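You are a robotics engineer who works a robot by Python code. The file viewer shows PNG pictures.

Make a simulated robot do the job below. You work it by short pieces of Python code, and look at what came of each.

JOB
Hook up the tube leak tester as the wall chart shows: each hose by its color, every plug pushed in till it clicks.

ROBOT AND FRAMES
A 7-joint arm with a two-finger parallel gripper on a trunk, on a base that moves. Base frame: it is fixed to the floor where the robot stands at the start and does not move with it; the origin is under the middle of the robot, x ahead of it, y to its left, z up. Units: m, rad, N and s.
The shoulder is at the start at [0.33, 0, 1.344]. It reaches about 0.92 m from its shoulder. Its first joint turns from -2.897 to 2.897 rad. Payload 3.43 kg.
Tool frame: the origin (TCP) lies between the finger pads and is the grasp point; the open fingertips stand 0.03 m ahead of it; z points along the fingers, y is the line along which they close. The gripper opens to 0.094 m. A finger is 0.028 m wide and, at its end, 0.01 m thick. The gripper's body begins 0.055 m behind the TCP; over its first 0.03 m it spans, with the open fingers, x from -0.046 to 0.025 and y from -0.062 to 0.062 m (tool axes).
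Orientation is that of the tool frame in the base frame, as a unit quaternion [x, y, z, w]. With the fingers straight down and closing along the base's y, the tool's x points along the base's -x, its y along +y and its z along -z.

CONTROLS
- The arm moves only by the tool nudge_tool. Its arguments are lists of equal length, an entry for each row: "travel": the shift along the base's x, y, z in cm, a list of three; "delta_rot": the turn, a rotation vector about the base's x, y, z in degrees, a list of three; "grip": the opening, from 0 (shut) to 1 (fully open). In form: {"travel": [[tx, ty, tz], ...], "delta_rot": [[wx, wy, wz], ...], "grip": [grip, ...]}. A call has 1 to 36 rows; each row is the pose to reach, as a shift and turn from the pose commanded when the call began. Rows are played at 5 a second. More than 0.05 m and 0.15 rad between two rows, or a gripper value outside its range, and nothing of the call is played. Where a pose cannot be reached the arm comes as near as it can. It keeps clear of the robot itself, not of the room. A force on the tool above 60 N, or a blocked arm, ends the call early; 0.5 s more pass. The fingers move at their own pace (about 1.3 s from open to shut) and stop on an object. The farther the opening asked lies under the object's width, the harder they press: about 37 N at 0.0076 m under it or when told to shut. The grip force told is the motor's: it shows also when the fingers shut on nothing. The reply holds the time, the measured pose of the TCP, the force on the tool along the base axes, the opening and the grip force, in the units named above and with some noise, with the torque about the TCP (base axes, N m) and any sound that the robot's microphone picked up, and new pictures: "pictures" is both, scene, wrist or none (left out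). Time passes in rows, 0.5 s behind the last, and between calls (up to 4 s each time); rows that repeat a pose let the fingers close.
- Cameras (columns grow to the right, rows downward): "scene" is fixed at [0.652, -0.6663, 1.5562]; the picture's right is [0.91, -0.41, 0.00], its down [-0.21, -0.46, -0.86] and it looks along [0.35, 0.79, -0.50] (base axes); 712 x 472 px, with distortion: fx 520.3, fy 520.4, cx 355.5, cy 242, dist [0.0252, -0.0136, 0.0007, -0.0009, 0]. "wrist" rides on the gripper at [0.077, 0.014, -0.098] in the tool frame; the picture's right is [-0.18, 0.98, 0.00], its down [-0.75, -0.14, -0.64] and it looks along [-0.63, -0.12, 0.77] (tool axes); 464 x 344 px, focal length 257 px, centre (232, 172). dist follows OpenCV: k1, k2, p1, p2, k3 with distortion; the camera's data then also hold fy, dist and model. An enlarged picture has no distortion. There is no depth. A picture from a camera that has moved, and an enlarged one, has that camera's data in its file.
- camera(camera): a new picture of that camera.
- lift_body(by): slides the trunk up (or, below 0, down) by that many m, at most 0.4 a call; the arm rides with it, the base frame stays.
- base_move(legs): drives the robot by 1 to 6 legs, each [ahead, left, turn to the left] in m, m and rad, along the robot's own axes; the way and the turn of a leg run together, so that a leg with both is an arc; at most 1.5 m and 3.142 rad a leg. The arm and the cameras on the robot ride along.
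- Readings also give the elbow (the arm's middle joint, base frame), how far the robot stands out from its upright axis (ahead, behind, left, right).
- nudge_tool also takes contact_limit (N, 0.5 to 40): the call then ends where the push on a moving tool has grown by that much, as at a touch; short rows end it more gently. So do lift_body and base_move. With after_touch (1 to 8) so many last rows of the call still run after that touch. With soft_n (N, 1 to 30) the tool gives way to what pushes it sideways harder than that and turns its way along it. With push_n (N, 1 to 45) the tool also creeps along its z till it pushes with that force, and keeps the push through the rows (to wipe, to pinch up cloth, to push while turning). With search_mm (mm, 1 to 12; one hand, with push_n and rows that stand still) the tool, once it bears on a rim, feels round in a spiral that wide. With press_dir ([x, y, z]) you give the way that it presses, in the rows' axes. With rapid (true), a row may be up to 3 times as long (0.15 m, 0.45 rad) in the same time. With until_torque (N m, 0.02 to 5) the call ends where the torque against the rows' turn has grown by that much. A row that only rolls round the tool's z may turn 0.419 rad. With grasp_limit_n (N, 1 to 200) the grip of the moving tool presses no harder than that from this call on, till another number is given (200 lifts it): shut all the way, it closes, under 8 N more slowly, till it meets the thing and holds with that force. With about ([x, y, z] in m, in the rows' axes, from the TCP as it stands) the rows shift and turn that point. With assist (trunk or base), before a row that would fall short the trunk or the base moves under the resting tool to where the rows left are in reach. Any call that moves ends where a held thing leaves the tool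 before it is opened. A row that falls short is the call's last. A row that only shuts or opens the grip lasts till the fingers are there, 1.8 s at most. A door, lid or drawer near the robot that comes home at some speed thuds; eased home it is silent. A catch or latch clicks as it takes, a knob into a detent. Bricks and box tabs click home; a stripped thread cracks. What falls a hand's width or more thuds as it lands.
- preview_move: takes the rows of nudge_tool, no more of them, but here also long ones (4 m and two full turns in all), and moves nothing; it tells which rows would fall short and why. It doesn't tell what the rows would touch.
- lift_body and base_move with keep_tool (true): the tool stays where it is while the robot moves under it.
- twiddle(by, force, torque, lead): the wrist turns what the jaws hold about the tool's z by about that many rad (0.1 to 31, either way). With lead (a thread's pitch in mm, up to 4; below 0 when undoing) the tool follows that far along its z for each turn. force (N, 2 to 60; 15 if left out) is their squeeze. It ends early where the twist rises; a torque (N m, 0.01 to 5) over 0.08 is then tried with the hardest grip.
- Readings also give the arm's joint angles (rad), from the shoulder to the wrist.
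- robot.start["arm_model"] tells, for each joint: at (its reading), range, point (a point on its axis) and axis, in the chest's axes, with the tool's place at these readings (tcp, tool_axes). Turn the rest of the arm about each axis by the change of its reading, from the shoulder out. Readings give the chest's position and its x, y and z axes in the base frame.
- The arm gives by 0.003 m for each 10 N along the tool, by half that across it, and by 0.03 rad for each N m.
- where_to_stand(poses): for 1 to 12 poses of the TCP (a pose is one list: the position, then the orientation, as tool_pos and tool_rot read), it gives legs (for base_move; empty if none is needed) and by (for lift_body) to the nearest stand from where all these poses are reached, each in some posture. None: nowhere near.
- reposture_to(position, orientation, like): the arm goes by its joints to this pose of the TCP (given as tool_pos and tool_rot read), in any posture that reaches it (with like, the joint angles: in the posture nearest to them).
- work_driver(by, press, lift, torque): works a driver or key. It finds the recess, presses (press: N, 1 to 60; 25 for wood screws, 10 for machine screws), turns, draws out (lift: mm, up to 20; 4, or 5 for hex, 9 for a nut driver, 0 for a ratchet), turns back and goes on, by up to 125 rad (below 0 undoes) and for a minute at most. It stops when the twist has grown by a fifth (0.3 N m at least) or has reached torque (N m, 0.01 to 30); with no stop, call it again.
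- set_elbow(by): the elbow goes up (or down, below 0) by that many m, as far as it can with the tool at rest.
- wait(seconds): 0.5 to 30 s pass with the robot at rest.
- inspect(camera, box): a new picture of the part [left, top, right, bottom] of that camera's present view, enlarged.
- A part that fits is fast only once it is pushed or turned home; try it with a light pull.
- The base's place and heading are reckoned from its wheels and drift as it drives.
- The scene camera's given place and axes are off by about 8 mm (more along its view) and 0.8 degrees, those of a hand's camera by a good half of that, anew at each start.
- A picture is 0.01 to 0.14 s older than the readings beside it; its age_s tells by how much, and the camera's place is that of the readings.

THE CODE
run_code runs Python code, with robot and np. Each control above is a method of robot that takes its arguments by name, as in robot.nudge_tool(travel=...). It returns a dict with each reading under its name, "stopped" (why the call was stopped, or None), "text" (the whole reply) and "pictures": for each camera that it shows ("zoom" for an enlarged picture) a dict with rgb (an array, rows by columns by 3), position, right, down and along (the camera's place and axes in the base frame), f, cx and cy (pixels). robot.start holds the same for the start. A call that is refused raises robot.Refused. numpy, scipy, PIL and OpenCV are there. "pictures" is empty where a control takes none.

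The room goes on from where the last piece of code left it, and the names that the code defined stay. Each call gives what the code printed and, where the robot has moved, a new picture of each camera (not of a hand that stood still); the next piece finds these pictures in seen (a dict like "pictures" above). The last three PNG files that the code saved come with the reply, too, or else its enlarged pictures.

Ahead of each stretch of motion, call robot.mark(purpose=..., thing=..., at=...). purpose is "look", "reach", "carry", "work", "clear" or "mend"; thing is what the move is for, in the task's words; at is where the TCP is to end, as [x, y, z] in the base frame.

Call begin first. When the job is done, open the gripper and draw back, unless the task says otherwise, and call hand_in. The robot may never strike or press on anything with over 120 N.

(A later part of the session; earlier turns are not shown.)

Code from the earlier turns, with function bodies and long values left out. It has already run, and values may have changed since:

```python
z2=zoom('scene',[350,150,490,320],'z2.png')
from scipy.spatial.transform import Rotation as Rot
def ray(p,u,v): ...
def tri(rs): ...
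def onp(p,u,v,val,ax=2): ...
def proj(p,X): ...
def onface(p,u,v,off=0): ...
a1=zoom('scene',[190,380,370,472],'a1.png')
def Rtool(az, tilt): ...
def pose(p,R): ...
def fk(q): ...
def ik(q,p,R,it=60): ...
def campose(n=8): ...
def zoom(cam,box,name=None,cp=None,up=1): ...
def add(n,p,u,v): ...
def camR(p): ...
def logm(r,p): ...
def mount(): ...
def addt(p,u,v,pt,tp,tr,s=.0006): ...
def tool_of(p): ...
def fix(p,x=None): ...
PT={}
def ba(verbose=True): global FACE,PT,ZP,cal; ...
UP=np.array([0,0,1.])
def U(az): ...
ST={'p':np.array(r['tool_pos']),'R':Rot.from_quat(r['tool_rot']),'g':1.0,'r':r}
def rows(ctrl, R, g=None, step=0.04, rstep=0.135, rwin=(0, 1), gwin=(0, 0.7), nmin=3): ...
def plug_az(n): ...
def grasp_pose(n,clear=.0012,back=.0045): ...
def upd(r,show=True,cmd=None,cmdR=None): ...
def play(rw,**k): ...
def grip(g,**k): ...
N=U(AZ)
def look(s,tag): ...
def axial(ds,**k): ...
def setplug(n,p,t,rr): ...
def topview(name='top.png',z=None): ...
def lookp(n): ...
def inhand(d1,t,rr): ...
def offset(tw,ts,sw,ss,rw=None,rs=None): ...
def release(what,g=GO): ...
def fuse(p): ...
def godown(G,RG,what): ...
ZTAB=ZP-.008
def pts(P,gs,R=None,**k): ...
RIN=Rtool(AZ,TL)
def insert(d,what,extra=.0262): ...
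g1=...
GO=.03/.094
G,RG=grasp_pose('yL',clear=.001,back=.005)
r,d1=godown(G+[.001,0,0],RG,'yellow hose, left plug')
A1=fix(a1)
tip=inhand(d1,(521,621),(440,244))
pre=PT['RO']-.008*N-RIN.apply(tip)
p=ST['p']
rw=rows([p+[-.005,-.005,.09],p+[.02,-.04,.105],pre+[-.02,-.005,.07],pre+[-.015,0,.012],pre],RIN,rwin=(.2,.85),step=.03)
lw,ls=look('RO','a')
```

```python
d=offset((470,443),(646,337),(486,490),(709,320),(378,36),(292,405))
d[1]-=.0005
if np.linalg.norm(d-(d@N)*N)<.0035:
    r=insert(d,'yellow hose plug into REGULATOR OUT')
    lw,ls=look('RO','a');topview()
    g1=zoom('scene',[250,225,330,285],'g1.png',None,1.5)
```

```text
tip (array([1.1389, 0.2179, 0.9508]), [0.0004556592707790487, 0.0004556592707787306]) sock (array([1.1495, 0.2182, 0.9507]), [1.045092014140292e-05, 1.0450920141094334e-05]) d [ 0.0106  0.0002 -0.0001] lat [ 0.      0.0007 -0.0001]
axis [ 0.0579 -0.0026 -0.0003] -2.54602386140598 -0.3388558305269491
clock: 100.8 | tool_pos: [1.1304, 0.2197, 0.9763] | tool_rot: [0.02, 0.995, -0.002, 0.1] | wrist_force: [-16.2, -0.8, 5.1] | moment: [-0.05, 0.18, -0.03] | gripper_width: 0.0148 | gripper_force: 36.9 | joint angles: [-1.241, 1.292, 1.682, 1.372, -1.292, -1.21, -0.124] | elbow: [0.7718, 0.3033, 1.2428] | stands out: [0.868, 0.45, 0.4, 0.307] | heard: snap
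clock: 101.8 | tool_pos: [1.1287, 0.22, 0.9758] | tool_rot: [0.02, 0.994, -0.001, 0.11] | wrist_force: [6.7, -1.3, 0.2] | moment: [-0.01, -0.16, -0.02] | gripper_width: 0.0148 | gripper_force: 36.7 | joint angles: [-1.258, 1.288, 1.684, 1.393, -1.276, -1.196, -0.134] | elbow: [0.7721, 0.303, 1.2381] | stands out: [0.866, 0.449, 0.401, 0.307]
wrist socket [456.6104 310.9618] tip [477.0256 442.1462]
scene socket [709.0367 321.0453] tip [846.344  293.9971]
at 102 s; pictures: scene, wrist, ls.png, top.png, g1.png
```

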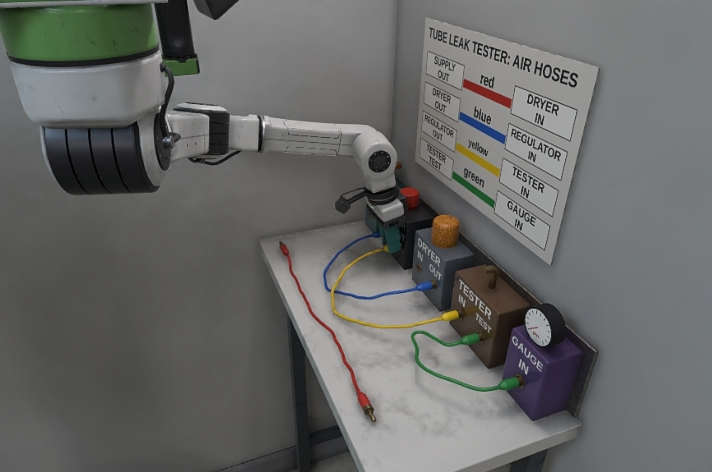

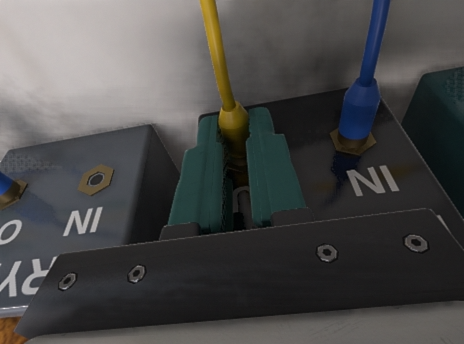

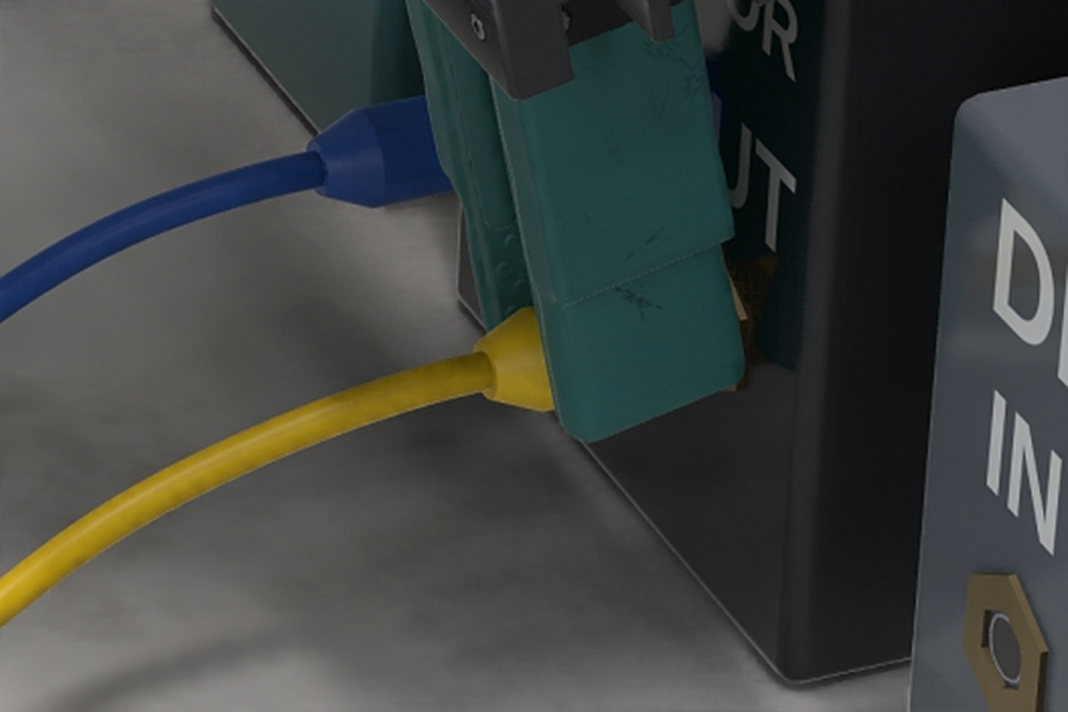

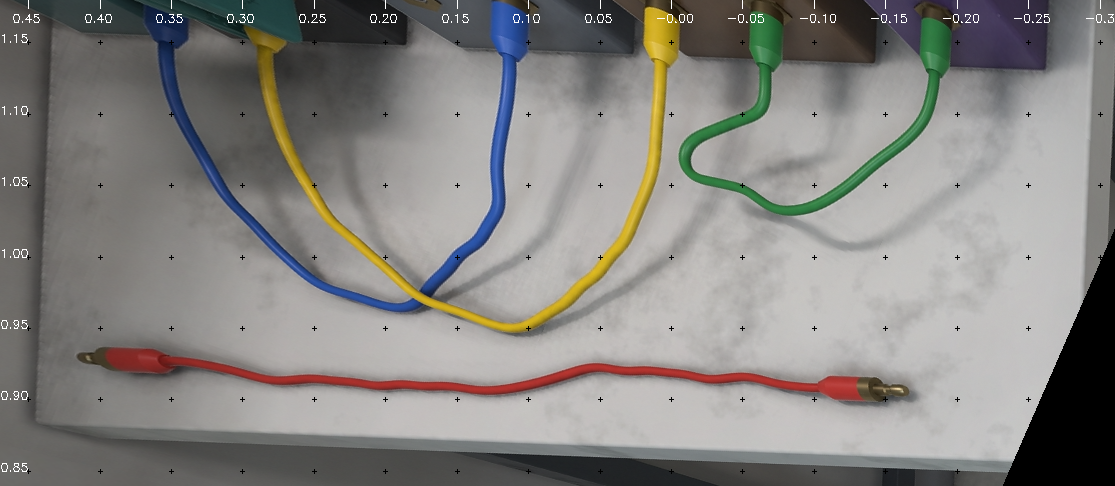

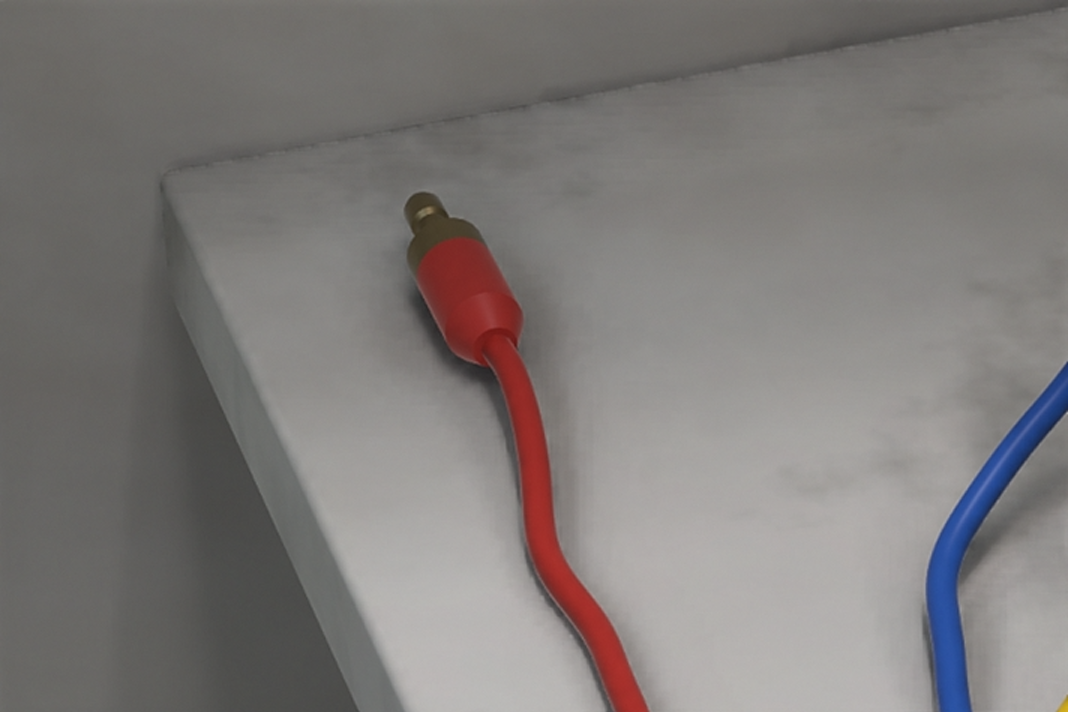

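```python
CH=np.array([.6284,-.0243,1.3438]);RC=Rot.from_rotvec([0,0,.007])
data=[([-1.855,1.443,1.482,1.922,-1.482,-1.698,-0.056],.451),([-1.538,1.264,1.691,1.435,-1.087,-1.326,-1.133],.458),([-1.335,1.302,1.723,1.497,-1.274,-1.199,-0.171],.409),([-1.365,1.26,1.637,1.33,-1.3,-1.225,0.054],.437),([-1.26,1.225,1.51,1.328,-1.014,-1.552,-1.588],.413),([-1.166,1.15,1.635,1.761,-1.03,-1.414,-0.564],.378),([-1.276,1.26,1.602,1.218,-1.314,-1.237,0.087],.43)]
for q,s in data:
    P=fk(np.array(q))[2];print(s,(s-P[3:6,1]).round(3))
setplug('rL',g1,(420,202),(497,347))
G,RG=grasp_pose('rL',clear=.001,back=.0062);print(G)
def chk(q,p,R):
    q,e=ik(q,RC.inv().apply(p-CH),RC.inv()*R,200);P=RC.apply(fk(q)[2])+CH
    print(q.round(2),round(e,4),'x',P[3:6,0].round(2),'gap to wall of axis pts',(.457-.041*(P[3:6,0]-.922)-P[3:6,1]).round(3));return q
q=chk(np.array(r['joint angles']),G+.06*UP,RG);q=chk(q,G,RG)
for roll in (0,12,18,24):
    R=Rot.from_rotvec(N*np.radians(roll))*RIN;print(roll,R.apply([0,0,1]))
    for dd in (-.1,-.008,.021):chk(q,PT['SO']+dd*N-R.apply(tip),R)
```

```text
0.451 [0.087 0.056 0.132]
0.458 [0.107 0.065 0.115]
0.409 [0.071 0.057 0.165]
0.437 [0.1   0.063 0.127]
0.413 [0.092 0.063 0.14 ]
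0.378 [0.083 0.114 0.294]
0.43 [0.103 0.064 0.121]
rL [0.9281 0.4065 0.9085] [0.9259 0.3471 0.9085] 0.0594130820770618 87.85073063299588
[0.9264 0.3602 0.9337]
[-1.76  1.29  1.67  1.7  -1.07 -1.5  -1.5 ] 0.0001 x [0.6  0.7  0.92] gap to wall of axis pts [0.139 0.095 0.139]
[-1.75  1.21  1.74  1.62 -0.98 -1.41 -1.49] 0.0 x [0.6  0.7  0.92] gap to wall of axis pts [0.149 0.103 0.139]
0 [ 0.2077 -0.0083 -0.9781]
[-1.6   1.32  1.72  1.31 -1.43 -1.17  0.31] 0.0 x [0.65 0.74 0.97] gap to wall of axis pts [0.133 0.069 0.067]
[-1.33  1.29  1.62  1.01 -1.44 -1.19  0.37] 0.0 x [0.75 0.83 1.06] gap to wall of axis pts [0.15  0.081 0.067]
[-1.24  1.29  1.58  0.88 -1.44 -1.19  0.41] 0.0 x [0.78 0.86 1.09] gap to wall of axis pts [0.162 0.09  0.067]
12 [ 0.2159  0.1949 -0.9568]
[-1.59  1.41  1.83  1.47 -1.23 -1.08  0.07] 0.0 x [0.66 0.75 0.97] gap to wall of axis pts [0.127 0.077 0.114]
[-1.34  1.36  1.73  1.18 -1.25 -1.11  0.14] 0.0 x [0.74 0.84 1.06] gap to wall of axis pts [0.144 0.089 0.114]
[-1.26  1.35  1.7   1.07 -1.26 -1.11  0.17] 0.0 x [0.77 0.87 1.09] gap to wall of axis pts [0.154 0.097 0.114]
18 [ 0.2199  0.2937 -0.9303]
[-1.57  1.45  1.88  1.54 -1.11 -1.06 -0.07] 0.0 x [0.66 0.76 0.97] gap to wall of axis pts [0.125 0.084 0.137]
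[-1.33  1.4   1.79  1.25 -1.15 -1.09  0.01] 0.0 x [0.75 0.85 1.06] gap to wall of axis pts [0.142 0.096 0.137]
[-1.25  1.38  1.75  1.14 -1.16 -1.09  0.05] 0.0001 x [0.77 0.87 1.09] gap to wall of axis pts [0.153 0.103 0.137]
24 [ 0.2237  0.3892 -0.8936]
[-1.54  1.49  1.93  1.61 -0.99 -1.07 -0.21] 0.0 x [0.67 0.77 0.97] gap to wall of axis pts [0.124 0.092 0.159]
[-1.31  1.43  1.84  1.32 -1.04 -1.09 -0.12] 0.0 x [0.75 0.86 1.06] gap to wall of axis pts [0.143 0.104 0.159]
[-1.24  1.41  1.81  1.21 -1.05 -1.09 -0.08] 0.0 x [0.78 0.88 1.09] gap to wall of axis pts [0.153 0.111 0.159]
at 102 s; pictures: none, as the robot has not moved
```

```python
r=release('yellow hose plug in REGULATOR OUT',GO)
fuse(robot.camera(camera='wrist')['pictures']['wrist'])
pre=G+.024*UP
robot.mark(purpose='reach',thing='red hose, left plug',at=G.tolist())
p=ST['p']
r=play(rows([p+[-.012,0,.05],p+[-.09,.0,.06],pre+[0.005,-.01,.075],pre],RG,rwin=(.15,.8)))
lw,ls=lookp('rL');fuse(lw)
```

```text
clock: 103.6 | tool_pos: [1.1283, 0.2195, 0.9761] | tool_rot: [0.02, 0.994, 0.001, 0.107] | wrist_force: [1.8, -0.4, -0.3] | mean force: [0.32, -0.5, -0.53] | moment: [-0.01, 0.0, -0.02] | gripper_width: 0.03 | gripper_force: 0.0 | joint angles: [-1.251, 1.29, 1.682, 1.389, -1.278, -1.204, -0.134] | elbow: [0.7732, 0.3013, 1.2414] | stands out: [0.867, 0.45, 0.4, 0.307]
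fused [1.1289 0.2197 0.9764]
clock: 108.5 | tool_pos: [0.9217, 0.3613, 0.9568] | tool_rot: [-0.691, 0.716, 0.069, 0.073] | wrist_force: [0.8, 0.7, 0.1] | moment: [-0.03, 0.0, 0.01] | gripper_width: 0.03 | gripper_force: 0.0 | joint angles: [-1.765, 1.237, 1.717, 1.653, -1.023, -1.438, -1.485] | elbow: [0.5953, 0.3235, 1.2211] | stands out: [0.675, 0.45, 0.458, 0.307]
wrist tip [471.5644 532.7732] rear [375.4945 160.1842]
scene tip [504.481  334.0291] rear [576.6536 469.932 ]
tool by cam [0.9199 0.3611 0.9582] est [0.9217 0.3613 0.9568]
fused [0.9211 0.3612 0.9573]
at 108 s; pictures: scene, wrist, lw.png, ls.png
```

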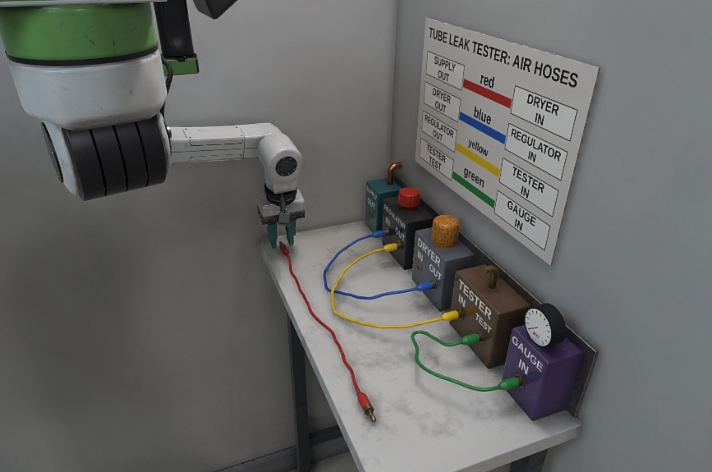

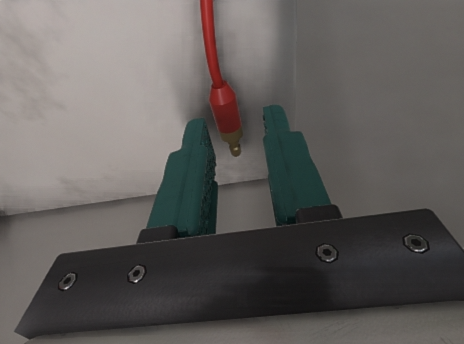

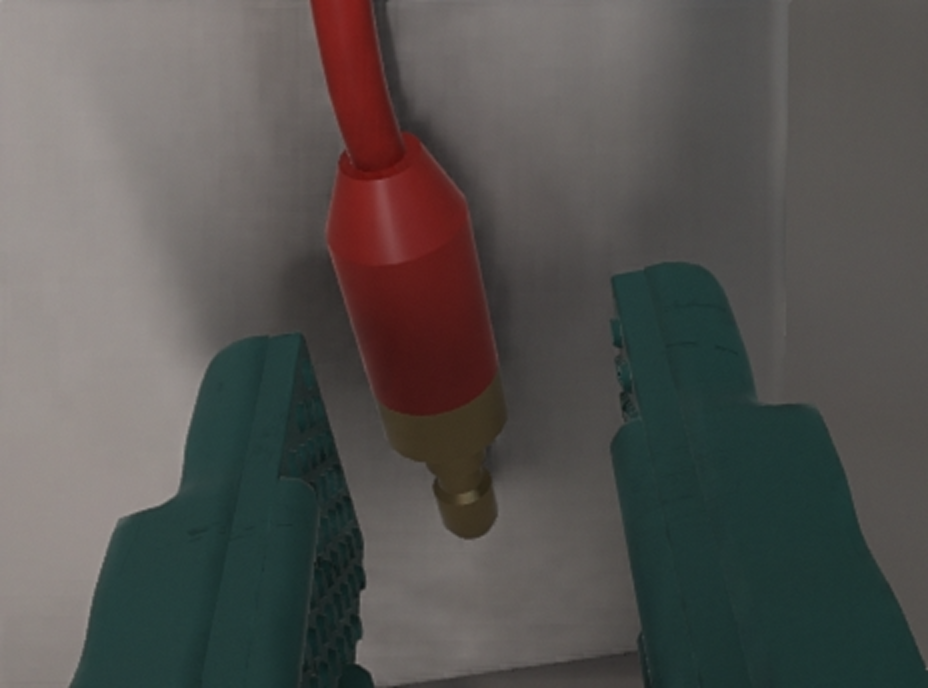

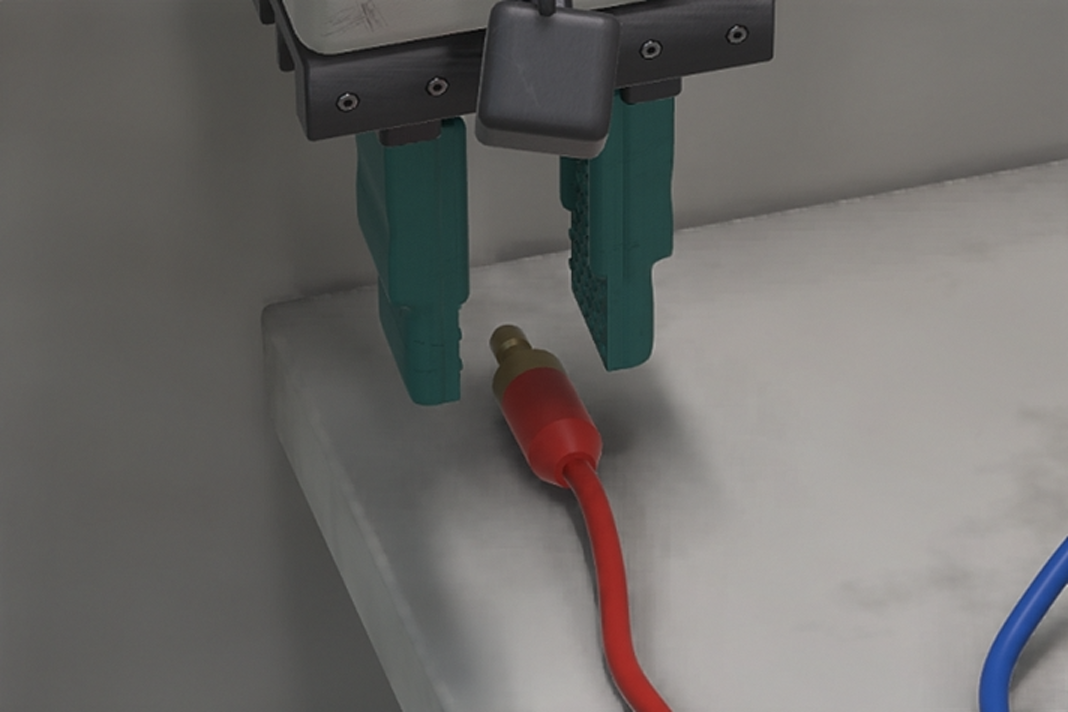

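```python
r,d1=godown(G+[.0005,-.0008,0],RG,'red hose, left plug')
```

```text
clock: 109.9 | tool_pos: [0.929, 0.3584, 0.9342] | tool_rot: [-0.691, 0.715, 0.071, 0.077] | wrist_force: [0.2, -0.1, 0.5] | moment: [-0.01, 0.01, -0.05] | gripper_width: 0.03 | gripper_force: 0.1 | joint angles: [-1.742, 1.199, 1.735, 1.613, -0.977, -1.408, -1.489] | elbow: [0.6046, 0.3201, 1.2061] | stands out: [0.682, 0.45, 0.454, 0.307]
clock: 110.7 | tool_pos: [0.9288, 0.3579, 0.9345] | tool_rot: [-0.691, 0.715, 0.073, 0.075] | wrist_force: [0.6, 0.3, 0.5] | mean force: [-0.23, 0.04, 0.13] | moment: [0.04, 0.02, -0.04] | gripper_width: 0.0146 | gripper_force: 36.9 | joint angles: [-1.74, 1.199, 1.735, 1.614, -0.977, -1.414, -1.491] | elbow: [0.6051, 0.321, 1.2071] | stands out: [0.682, 0.45, 0.453, 0.307]
at 111 s; pictures: scene, wrist, d1.png
```

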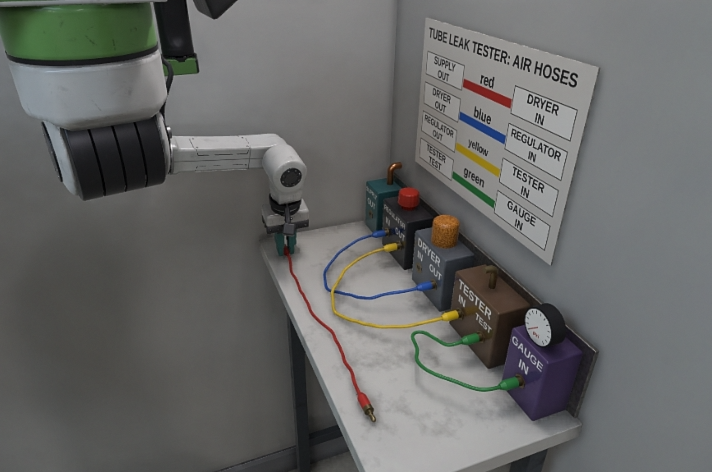

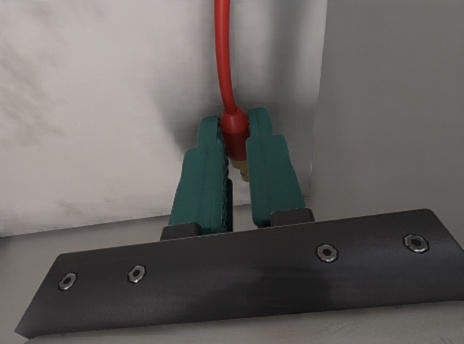

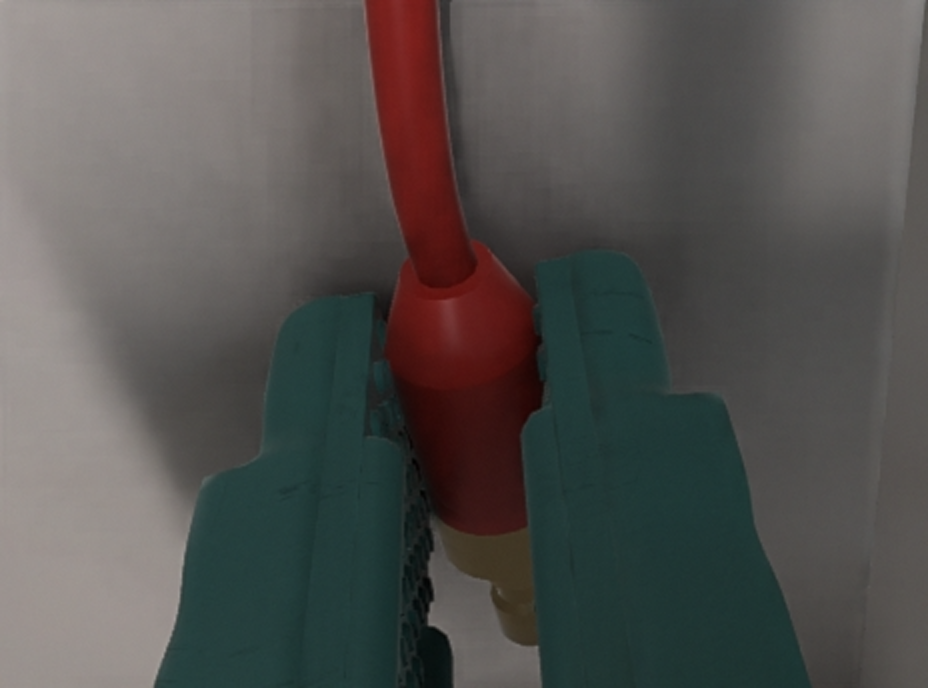

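```python
fuse(d1)
tip=inhand(d1,(524,634),(449,269))
RSO=Rot.from_rotvec(N*np.radians(18))*RIN
pre=PT['SO']-.008*N-RSO.apply(tip);print(pre)
p=ST['p']
rw=rows([p+[.005,-.012,.045],p+[.09,-.015,.04],pre-.03*N,pre],RSO,rwin=(.12,.9),step=.03)
q=np.array(r['joint angles']);gaps=[]
for t,w in zip(rw['travel'],rw['delta_rot']):
    q,e=ik(q,RC.inv().apply(p+np.array(t)/100-CH),RC.inv()*Rot.from_rotvec(np.radians(w))*ST['R']);P=RC.apply(fk(q)[2])+CH
    gaps.append((.457-.041*(P[4:6,0]-.922)-P[4:6,1]).min()-.065)
print(np.round(gaps,3))
if min(gaps)>.018:
    robot.mark(purpose='carry',thing='red hose plug to SUPPLY OUT',at=pre.tolist())
    r=play(rw)
    lw,ls=look('SO','a');topview()
```

```text
fused [0.9279 0.3588 0.9343]
in hand [-0.0394 -0.001   0.0349] [0.0181 0.0002 0.0226] 0.058803215127215855
[1.1023 0.3749 0.9745]
[0.038 0.037 0.036 0.035 0.034 0.033 0.033 0.032 0.032 0.031 0.031 0.03  0.029 0.029 0.029 0.028 0.028 0.029 0.03 ]
clock: 114.7 | tool_pos: [1.1028, 0.3758, 0.9725] | tool_rot: [0.036, 0.982, 0.153, 0.108] | wrist_force: [-0.4, 0.6, -0.3] | moment: [0.0, -0.02, 0.0] | gripper_width: 0.0146 | gripper_force: 36.7 | joint angles: [-1.335, 1.393, 1.792, 1.251, -1.141, -1.077, 0.01] | elbow: [0.7476, 0.3206, 1.2722] | stands out: [0.841, 0.45, 0.447, 0.307]
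wrist socket [480.6725 499.972 ] tip [479.2991 456.2534]
scene socket [706.9933 328.4512] tip [663.831  336.6576]
at 115 s; pictures: scene, wrist, lw.png, ls.png, top.png
```

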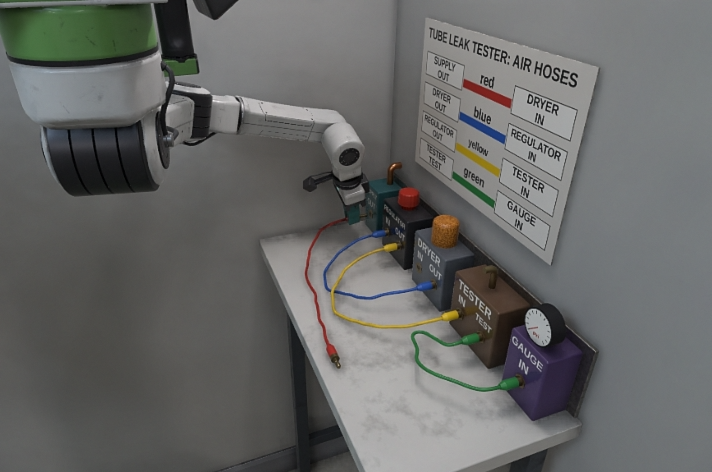

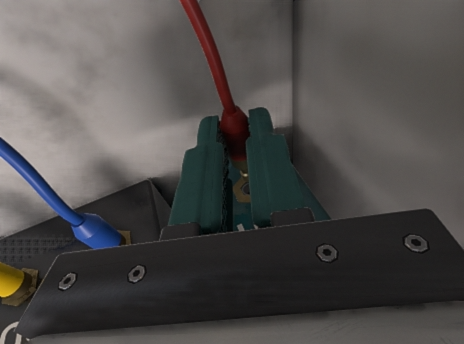

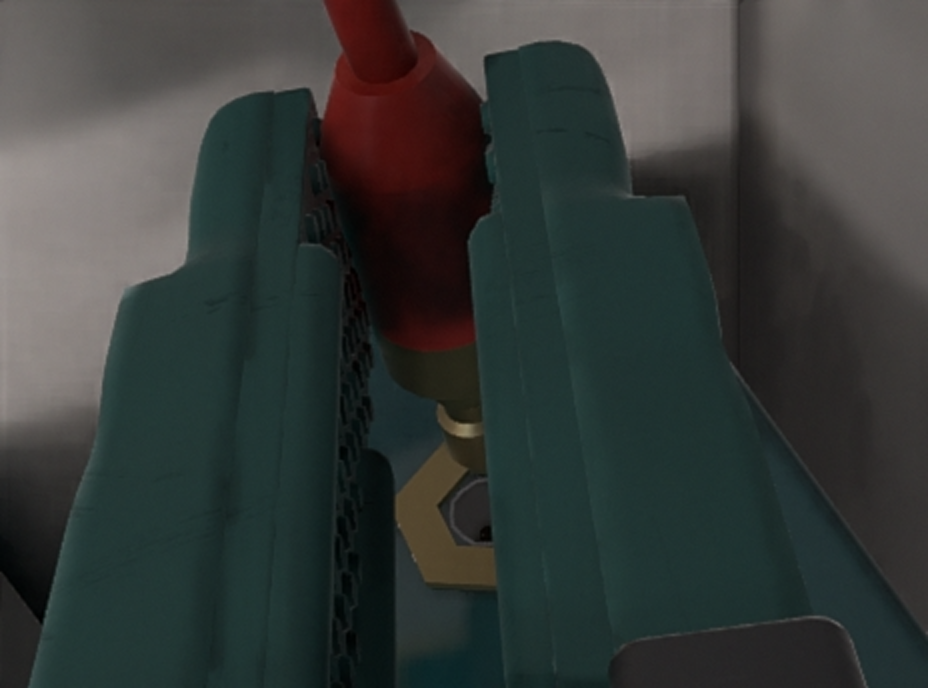

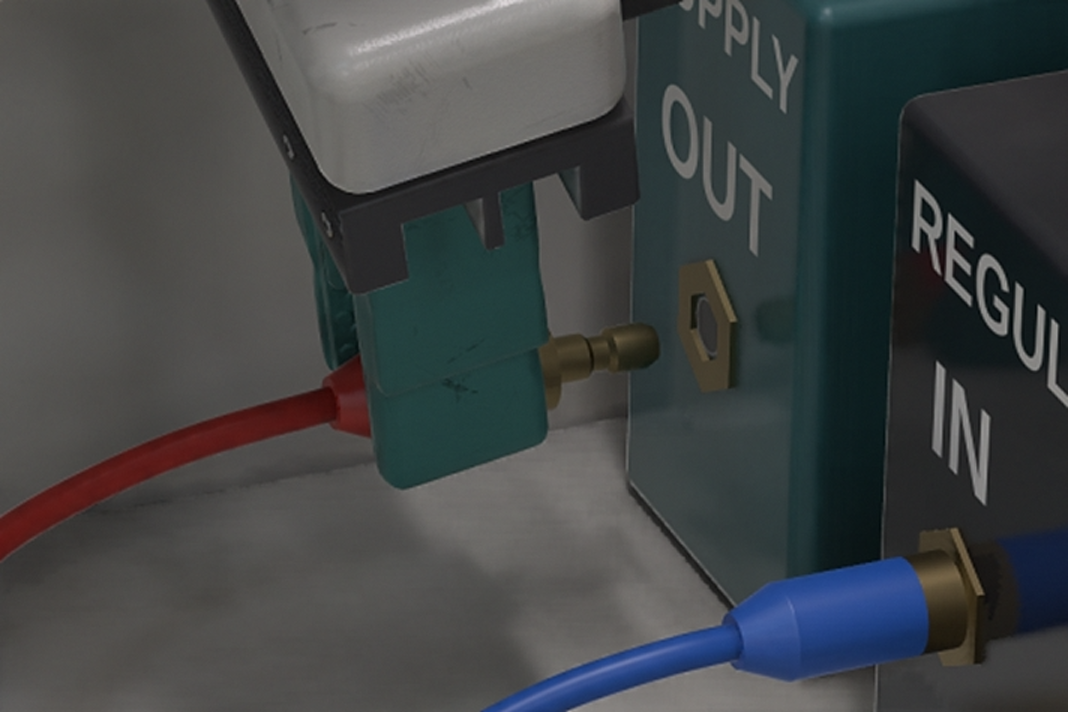

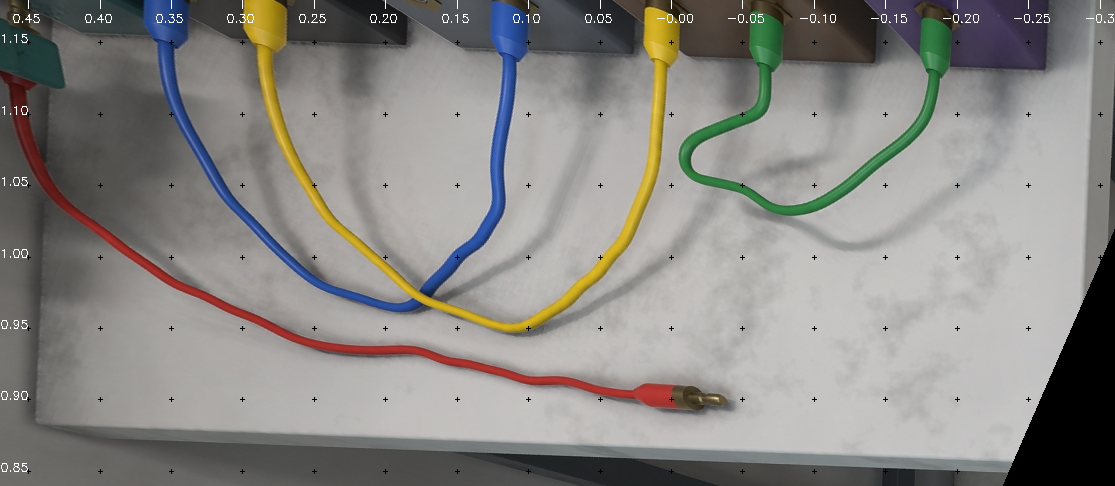

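```python
d=offset((476,461),(656,343),(485,507),(705,326),(387,62),(332,401))
d[1]-=.0004
if np.linalg.norm(d-(d@N)*N)<.0035:
    r=insert(d,'red hose plug into SUPPLY OUT')
    lw,ls=look('SO','a');topview()
    g1=zoom('scene',[292,320,372,380],'g1.png',None,1.5)
```

```text
tip (array([1.1476, 0.3814, 0.9495]), [0.0008542440304464787, 0.00085424403044639]) sock (array([1.1561, 0.3808, 0.9508]), [0.00035426691972315137, 0.0003542669197227677]) d [ 0.0085 -0.0006  0.0013] lat [-0.     -0.0003  0.0013]
axis [ 0.0577 -0.0032  0.0009] -3.170850152740177 0.8716295190489514
clock: 117.4 | tool_pos: [1.1321, 0.3736, 0.9747] | tool_rot: [0.034, 0.982, 0.154, 0.103] | wrist_force: [-12.8, -0.4, 1.1] | moment: [0.01, 0.17, 0.04] | gripper_width: 0.0146 | gripper_force: 36.9 | joint angles: [-1.244, 1.379, 1.756, 1.131, -1.157, -1.096, 0.049] | elbow: [0.7774, 0.3061, 1.2693] | stands out: [0.872, 0.45, 0.445, 0.307] | heard: snap
clock: 118.2 | tool_pos: [1.1318, 0.3736, 0.9743] | tool_rot: [0.035, 0.981, 0.155, 0.108] | wrist_force: [3.7, 4.1, -1.1] | moment: [0.09, -0.05, 0.14] | gripper_width: 0.0146 | gripper_force: 36.8 | joint angles: [-1.255, 1.377, 1.754, 1.147, -1.147, -1.087, 0.04] | elbow: [0.7737, 0.3088, 1.2695] | stands out: [0.87, 0.45, 0.445, 0.307]
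wrist socket [451.4812 330.9666] tip [479.1754 456.1998]
scene socket [706.9933 328.4512] tip [823.4833 301.691 ]
at 118 s; pictures: scene, wrist, ls.png, top.png, g1.png
```

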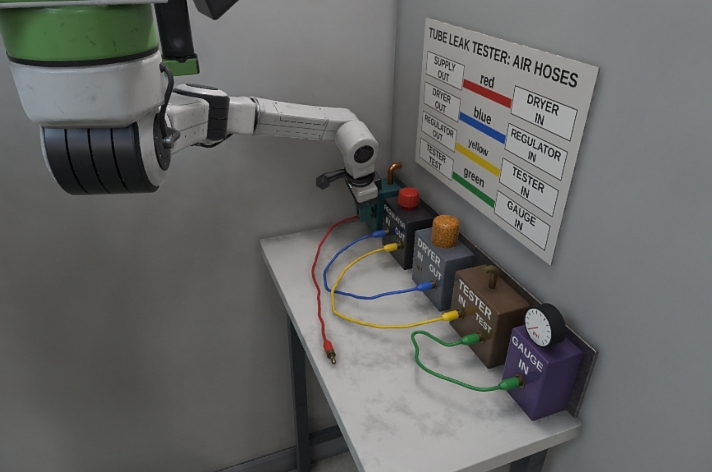

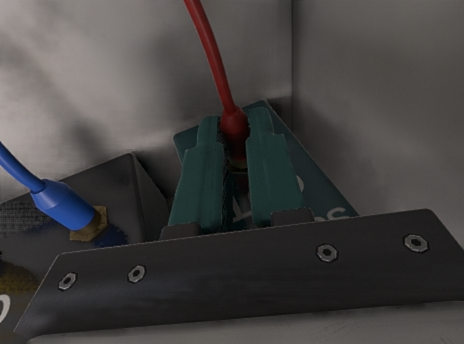

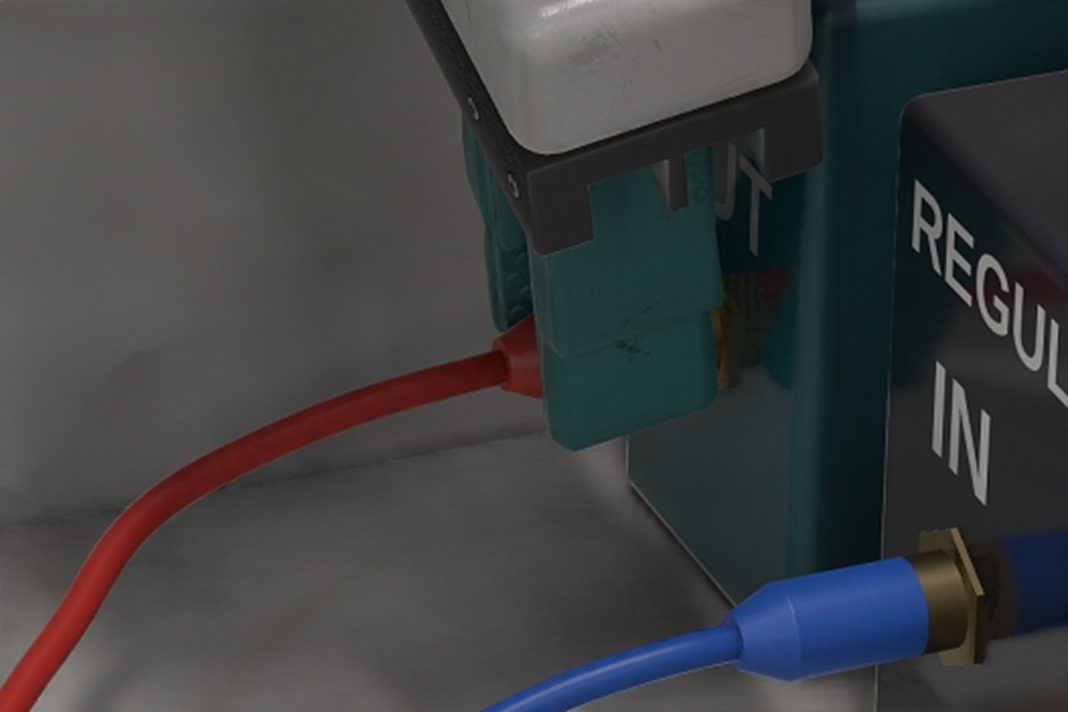

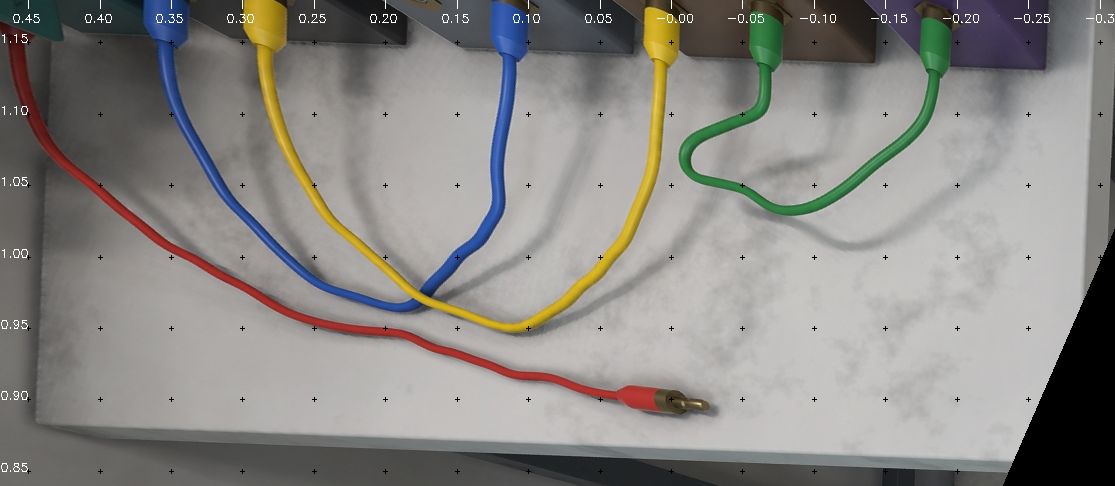

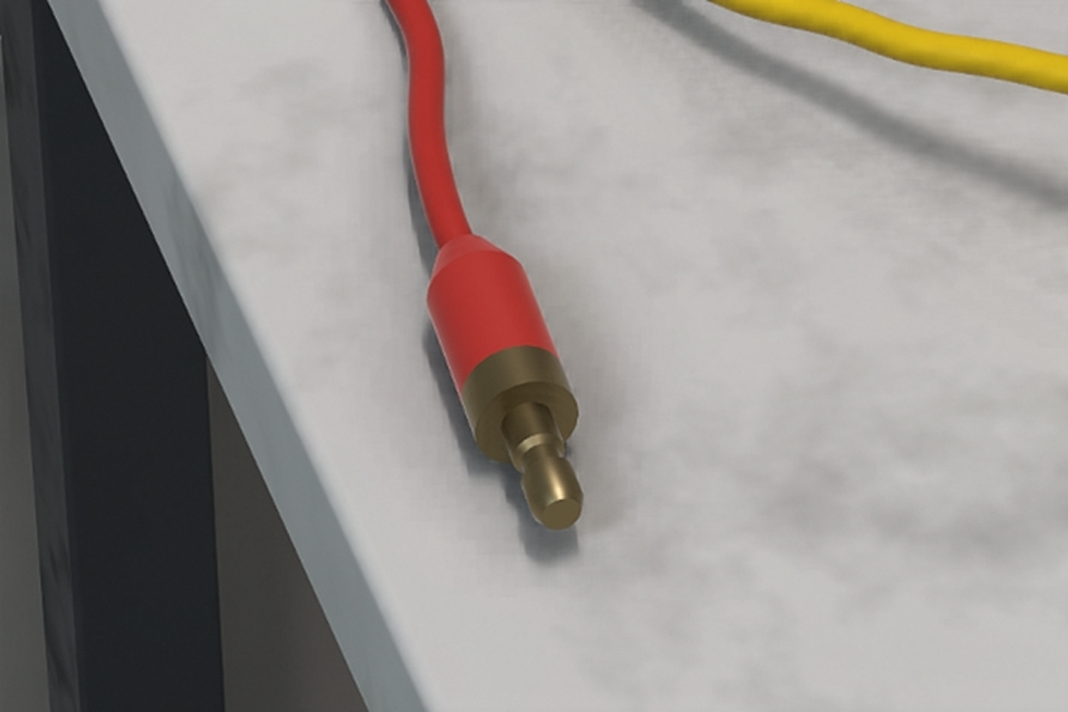

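```python
setplug('rR',g1,(560,514),(464,256))
G,RG=grasp_pose('rR',clear=.001,back=.0055);print(G)
r=release('red hose plug in SUPPLY OUT',GO)
fuse(robot.camera(camera='wrist')['pictures']['wrist'])
pre=G+.024*UP;p=ST['p']
rw=rows([p+[-.014,-.022,.06],p+[-.06,-.08,.07],pre+[.03,.05,.1],pre+[0,0,.06],pre],RG,rwin=(.25,.88))
q=np.array(r['joint angles']);gaps=[]
for t,w in zip(rw['travel'],rw['delta_rot']):
    q,e=ik(q,RC.inv().apply(p+np.array(t)/100-CH),RC.inv()*Rot.from_rotvec(np.radians(w))*ST['R']);P=RC.apply(fk(q)[2])+CH
    gaps.append((.457-.041*(P[3:6,0]-.922)-P[3:6,1]).min()-.065)
pv=robot.preview_move(**rw)['text'];print(np.round(gaps,3),q,pv)
if min(gaps)>.02 and 'every row' in pv:
    robot.mark(purpose='reach',thing='red hose, right plug',at=G.tolist())
    r=play(rw)
    lw,ls=lookp('rR');fuse(lw)
```

```text
rR [ 0.8947 -0.0271  0.9085] [0.9018 0.0307 0.9085] 0.05823222811022984 -97.07219067786322
[0.9002 0.0176 0.9337]
clock: 119.6 | tool_pos: [1.1322, 0.3746, 0.9744] | tool_rot: [0.035, 0.981, 0.156, 0.109] | wrist_force: [-0.1, -0.7, 0.0] | mean force: [0.41, -0.04, -0.5] | moment: [0.01, -0.02, 0.01] | gripper_width: 0.0297 | gripper_force: 0.2 | joint angles: [-1.257, 1.377, 1.754, 1.148, -1.143, -1.087, 0.038] | elbow: [0.7755, 0.3087, 1.2701] | stands out: [0.87, 0.45, 0.444, 0.307]
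fused [1.1322 0.374  0.9746]
[0.037 0.037 0.038 0.04  0.043 0.047 0.05  0.053 0.056 0.059 0.059 0.059 0.058 0.058 0.058 0.059 0.06  0.062 0.064 0.067 0.07  0.072 0.075 0.076] [-1.3521  1.403   2.0758  2.1514 -1.3007 -1.1152  0.8511] every row is in reach
clock: 124.9 | tool_pos: [0.8984, 0.0156, 0.9601] | tool_rot: [0.747, 0.656, -0.079, 0.069] | wrist_force: [-0.3, -0.5, -0.2] | moment: [-0.02, 0.03, 0.0] | gripper_width: 0.0297 | gripper_force: 0.2 | joint angles: [-1.407, 1.314, 2.023, 2.159, -1.265, -1.225, 0.89] | elbow: [0.7158, 0.3227, 1.2374] | stands out: [0.708, 0.45, 0.421, 0.307]
wrist tip [544.3566 493.2059] rear [468.9773 113.9623]
scene tip [580.024  536.6501] rear [490.2497 295.3868]
tool by cam [0.896  0.0158 0.9601] est [0.8998 0.0171 0.9583]
fused [0.8981 0.0162 0.9595]
at 125 s; pictures: scene, wrist, lw.png, ls.png
```

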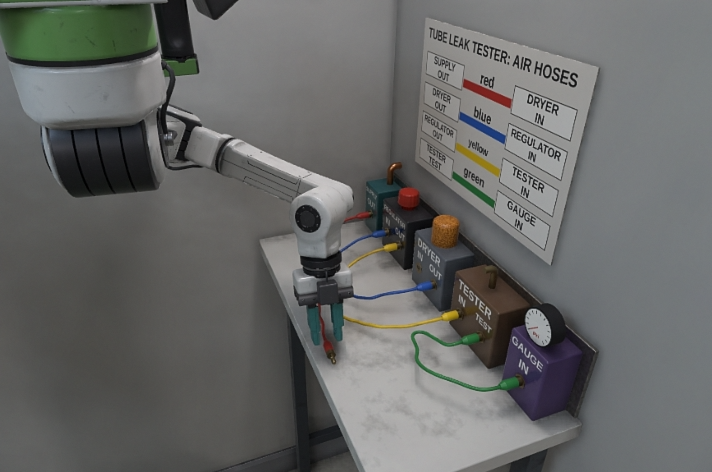

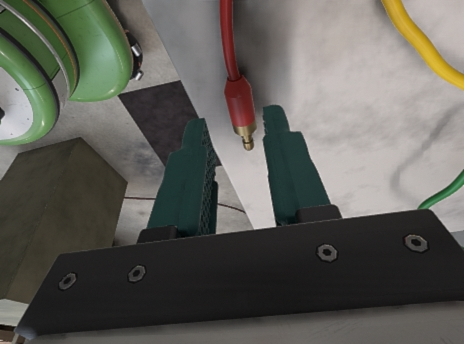

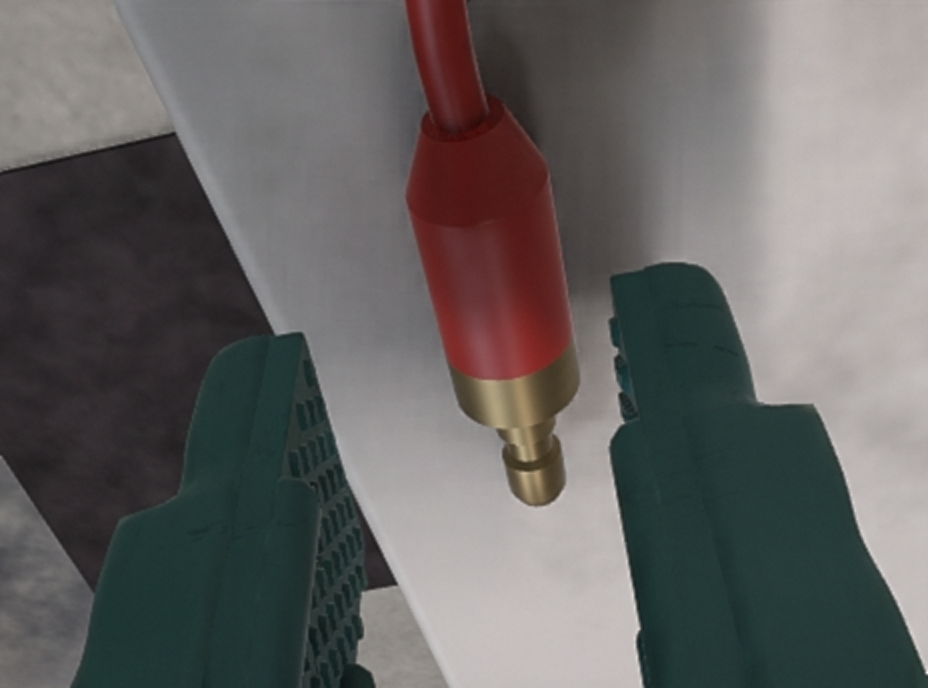

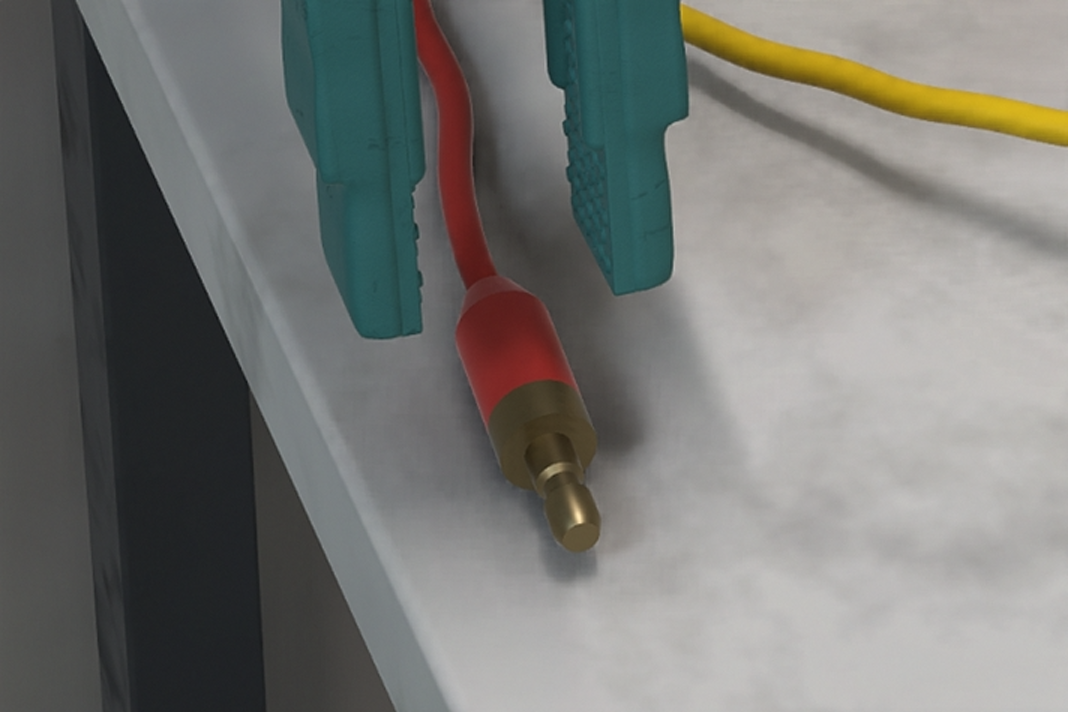

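```python
r,d1=godown(G,RG,'red hose, right plug')
```

```text
clock: 126.4 | tool_pos: [0.9013, 0.0188, 0.9323] | tool_rot: [0.747, 0.657, -0.079, 0.068] | wrist_force: [-1.3, 0.1, 1.5] | moment: [-0.04, 0.05, -0.01] | gripper_width: 0.0296 | gripper_force: 0.1 | joint angles: [-1.401, 1.274, 2.066, 2.096, -1.225, -1.192, 0.923] | elbow: [0.7172, 0.3161, 1.2201] | stands out: [0.711, 0.45, 0.417, 0.307]
clock: 127.2 | tool_pos: [0.9009, 0.0192, 0.9323] | tool_rot: [0.747, 0.657, -0.079, 0.069] | wrist_force: [0.5, 0.5, 0.5] | mean force: [0.04, -0.4, 1.3] | moment: [0.0, -0.01, 0.03] | gripper_width: 0.0148 | gripper_force: 36.8 | joint angles: [-1.403, 1.276, 2.066, 2.094, -1.227, -1.19, 0.927] | elbow: [0.7138, 0.3129, 1.2235] | stands out: [0.712, 0.45, 0.417, 0.307]
at 127 s; pictures: scene, wrist, d1.png
```

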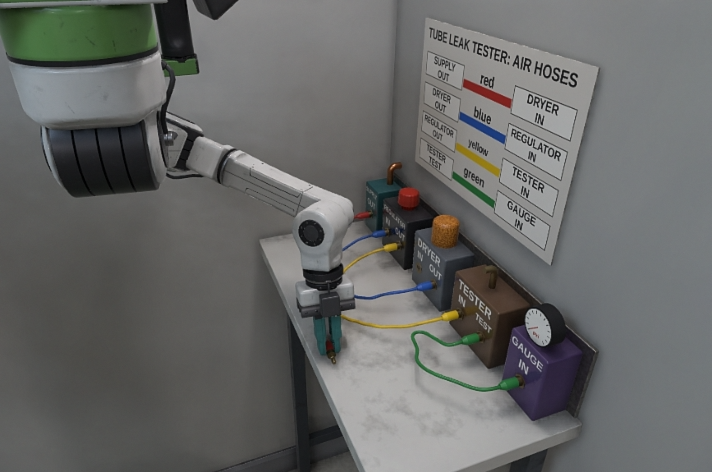

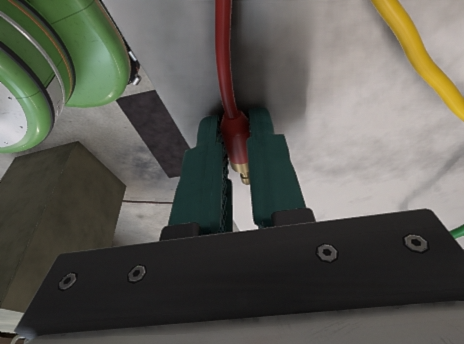

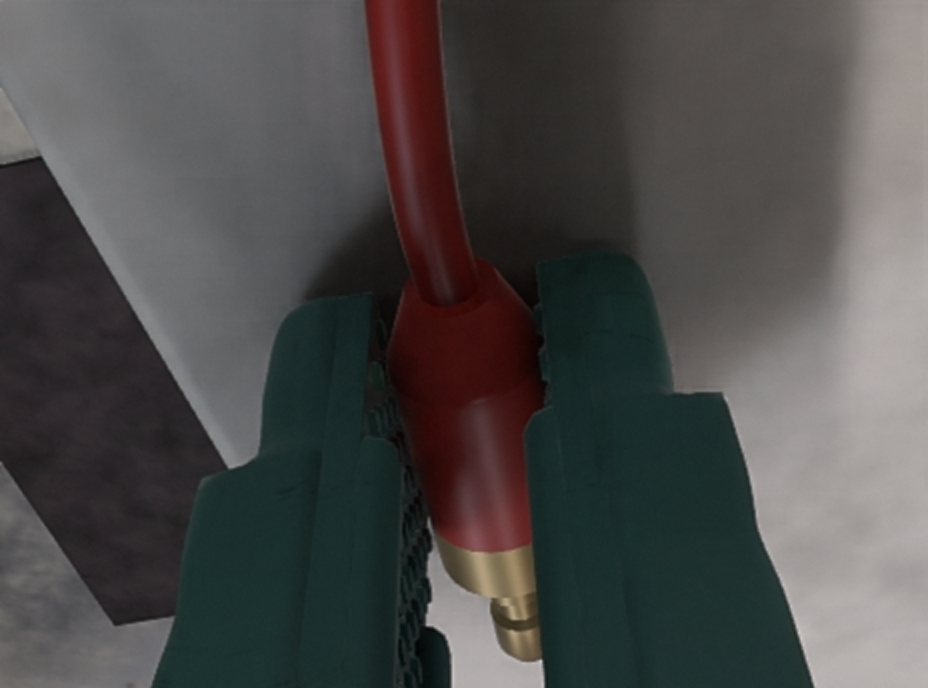

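```python
fuse(d1)
tip=inhand(d1,(524,650),(451,287))
pre=PT['DI']-.008*N-RIN.apply(tip);print(pre)
p=ST['p']
rw=rows([p+[0,.015,.085],p+[.05,.08,.095],pre+[-.04,.005,.05],pre+[-.018,0,.005],pre],RIN,rwin=(.15,.8),step=.032)
robot.mark(purpose='carry',thing='red hose plug to DRYER IN',at=pre.tolist())
r=play(rw)
lw,ls=look('DI','a');topview()
```

```text
fused [0.901  0.0184 0.9326]
in hand [-0.0406 -0.0013  0.0333] [0.0171 0.0002 0.021 ] 0.058986153893607125
[1.0919 0.1257 0.9739]
clock: 132.1 | tool_pos: [1.094, 0.1244, 0.9734] | tool_rot: [0.021, 0.994, -0.003, 0.104] | wrist_force: [-0.2, -0.7, 0.3] | moment: [-0.02, 0.01, -0.02] | gripper_width: 0.0148 | gripper_force: 37.1 | joint angles: [-1.258, 1.199, 1.66, 1.676, -1.112, -1.335, -0.405] | elbow: [0.764, 0.2925, 1.211] | stands out: [0.831, 0.45, 0.395, 0.307]
wrist socket [497.3913 502.4183] tip [482.1865 473.3272]
scene socket [721.0198 307.1248] tip [680.1839 317.7183]
at 132 s; pictures: scene, wrist, lw.png, ls.png, top.png
```

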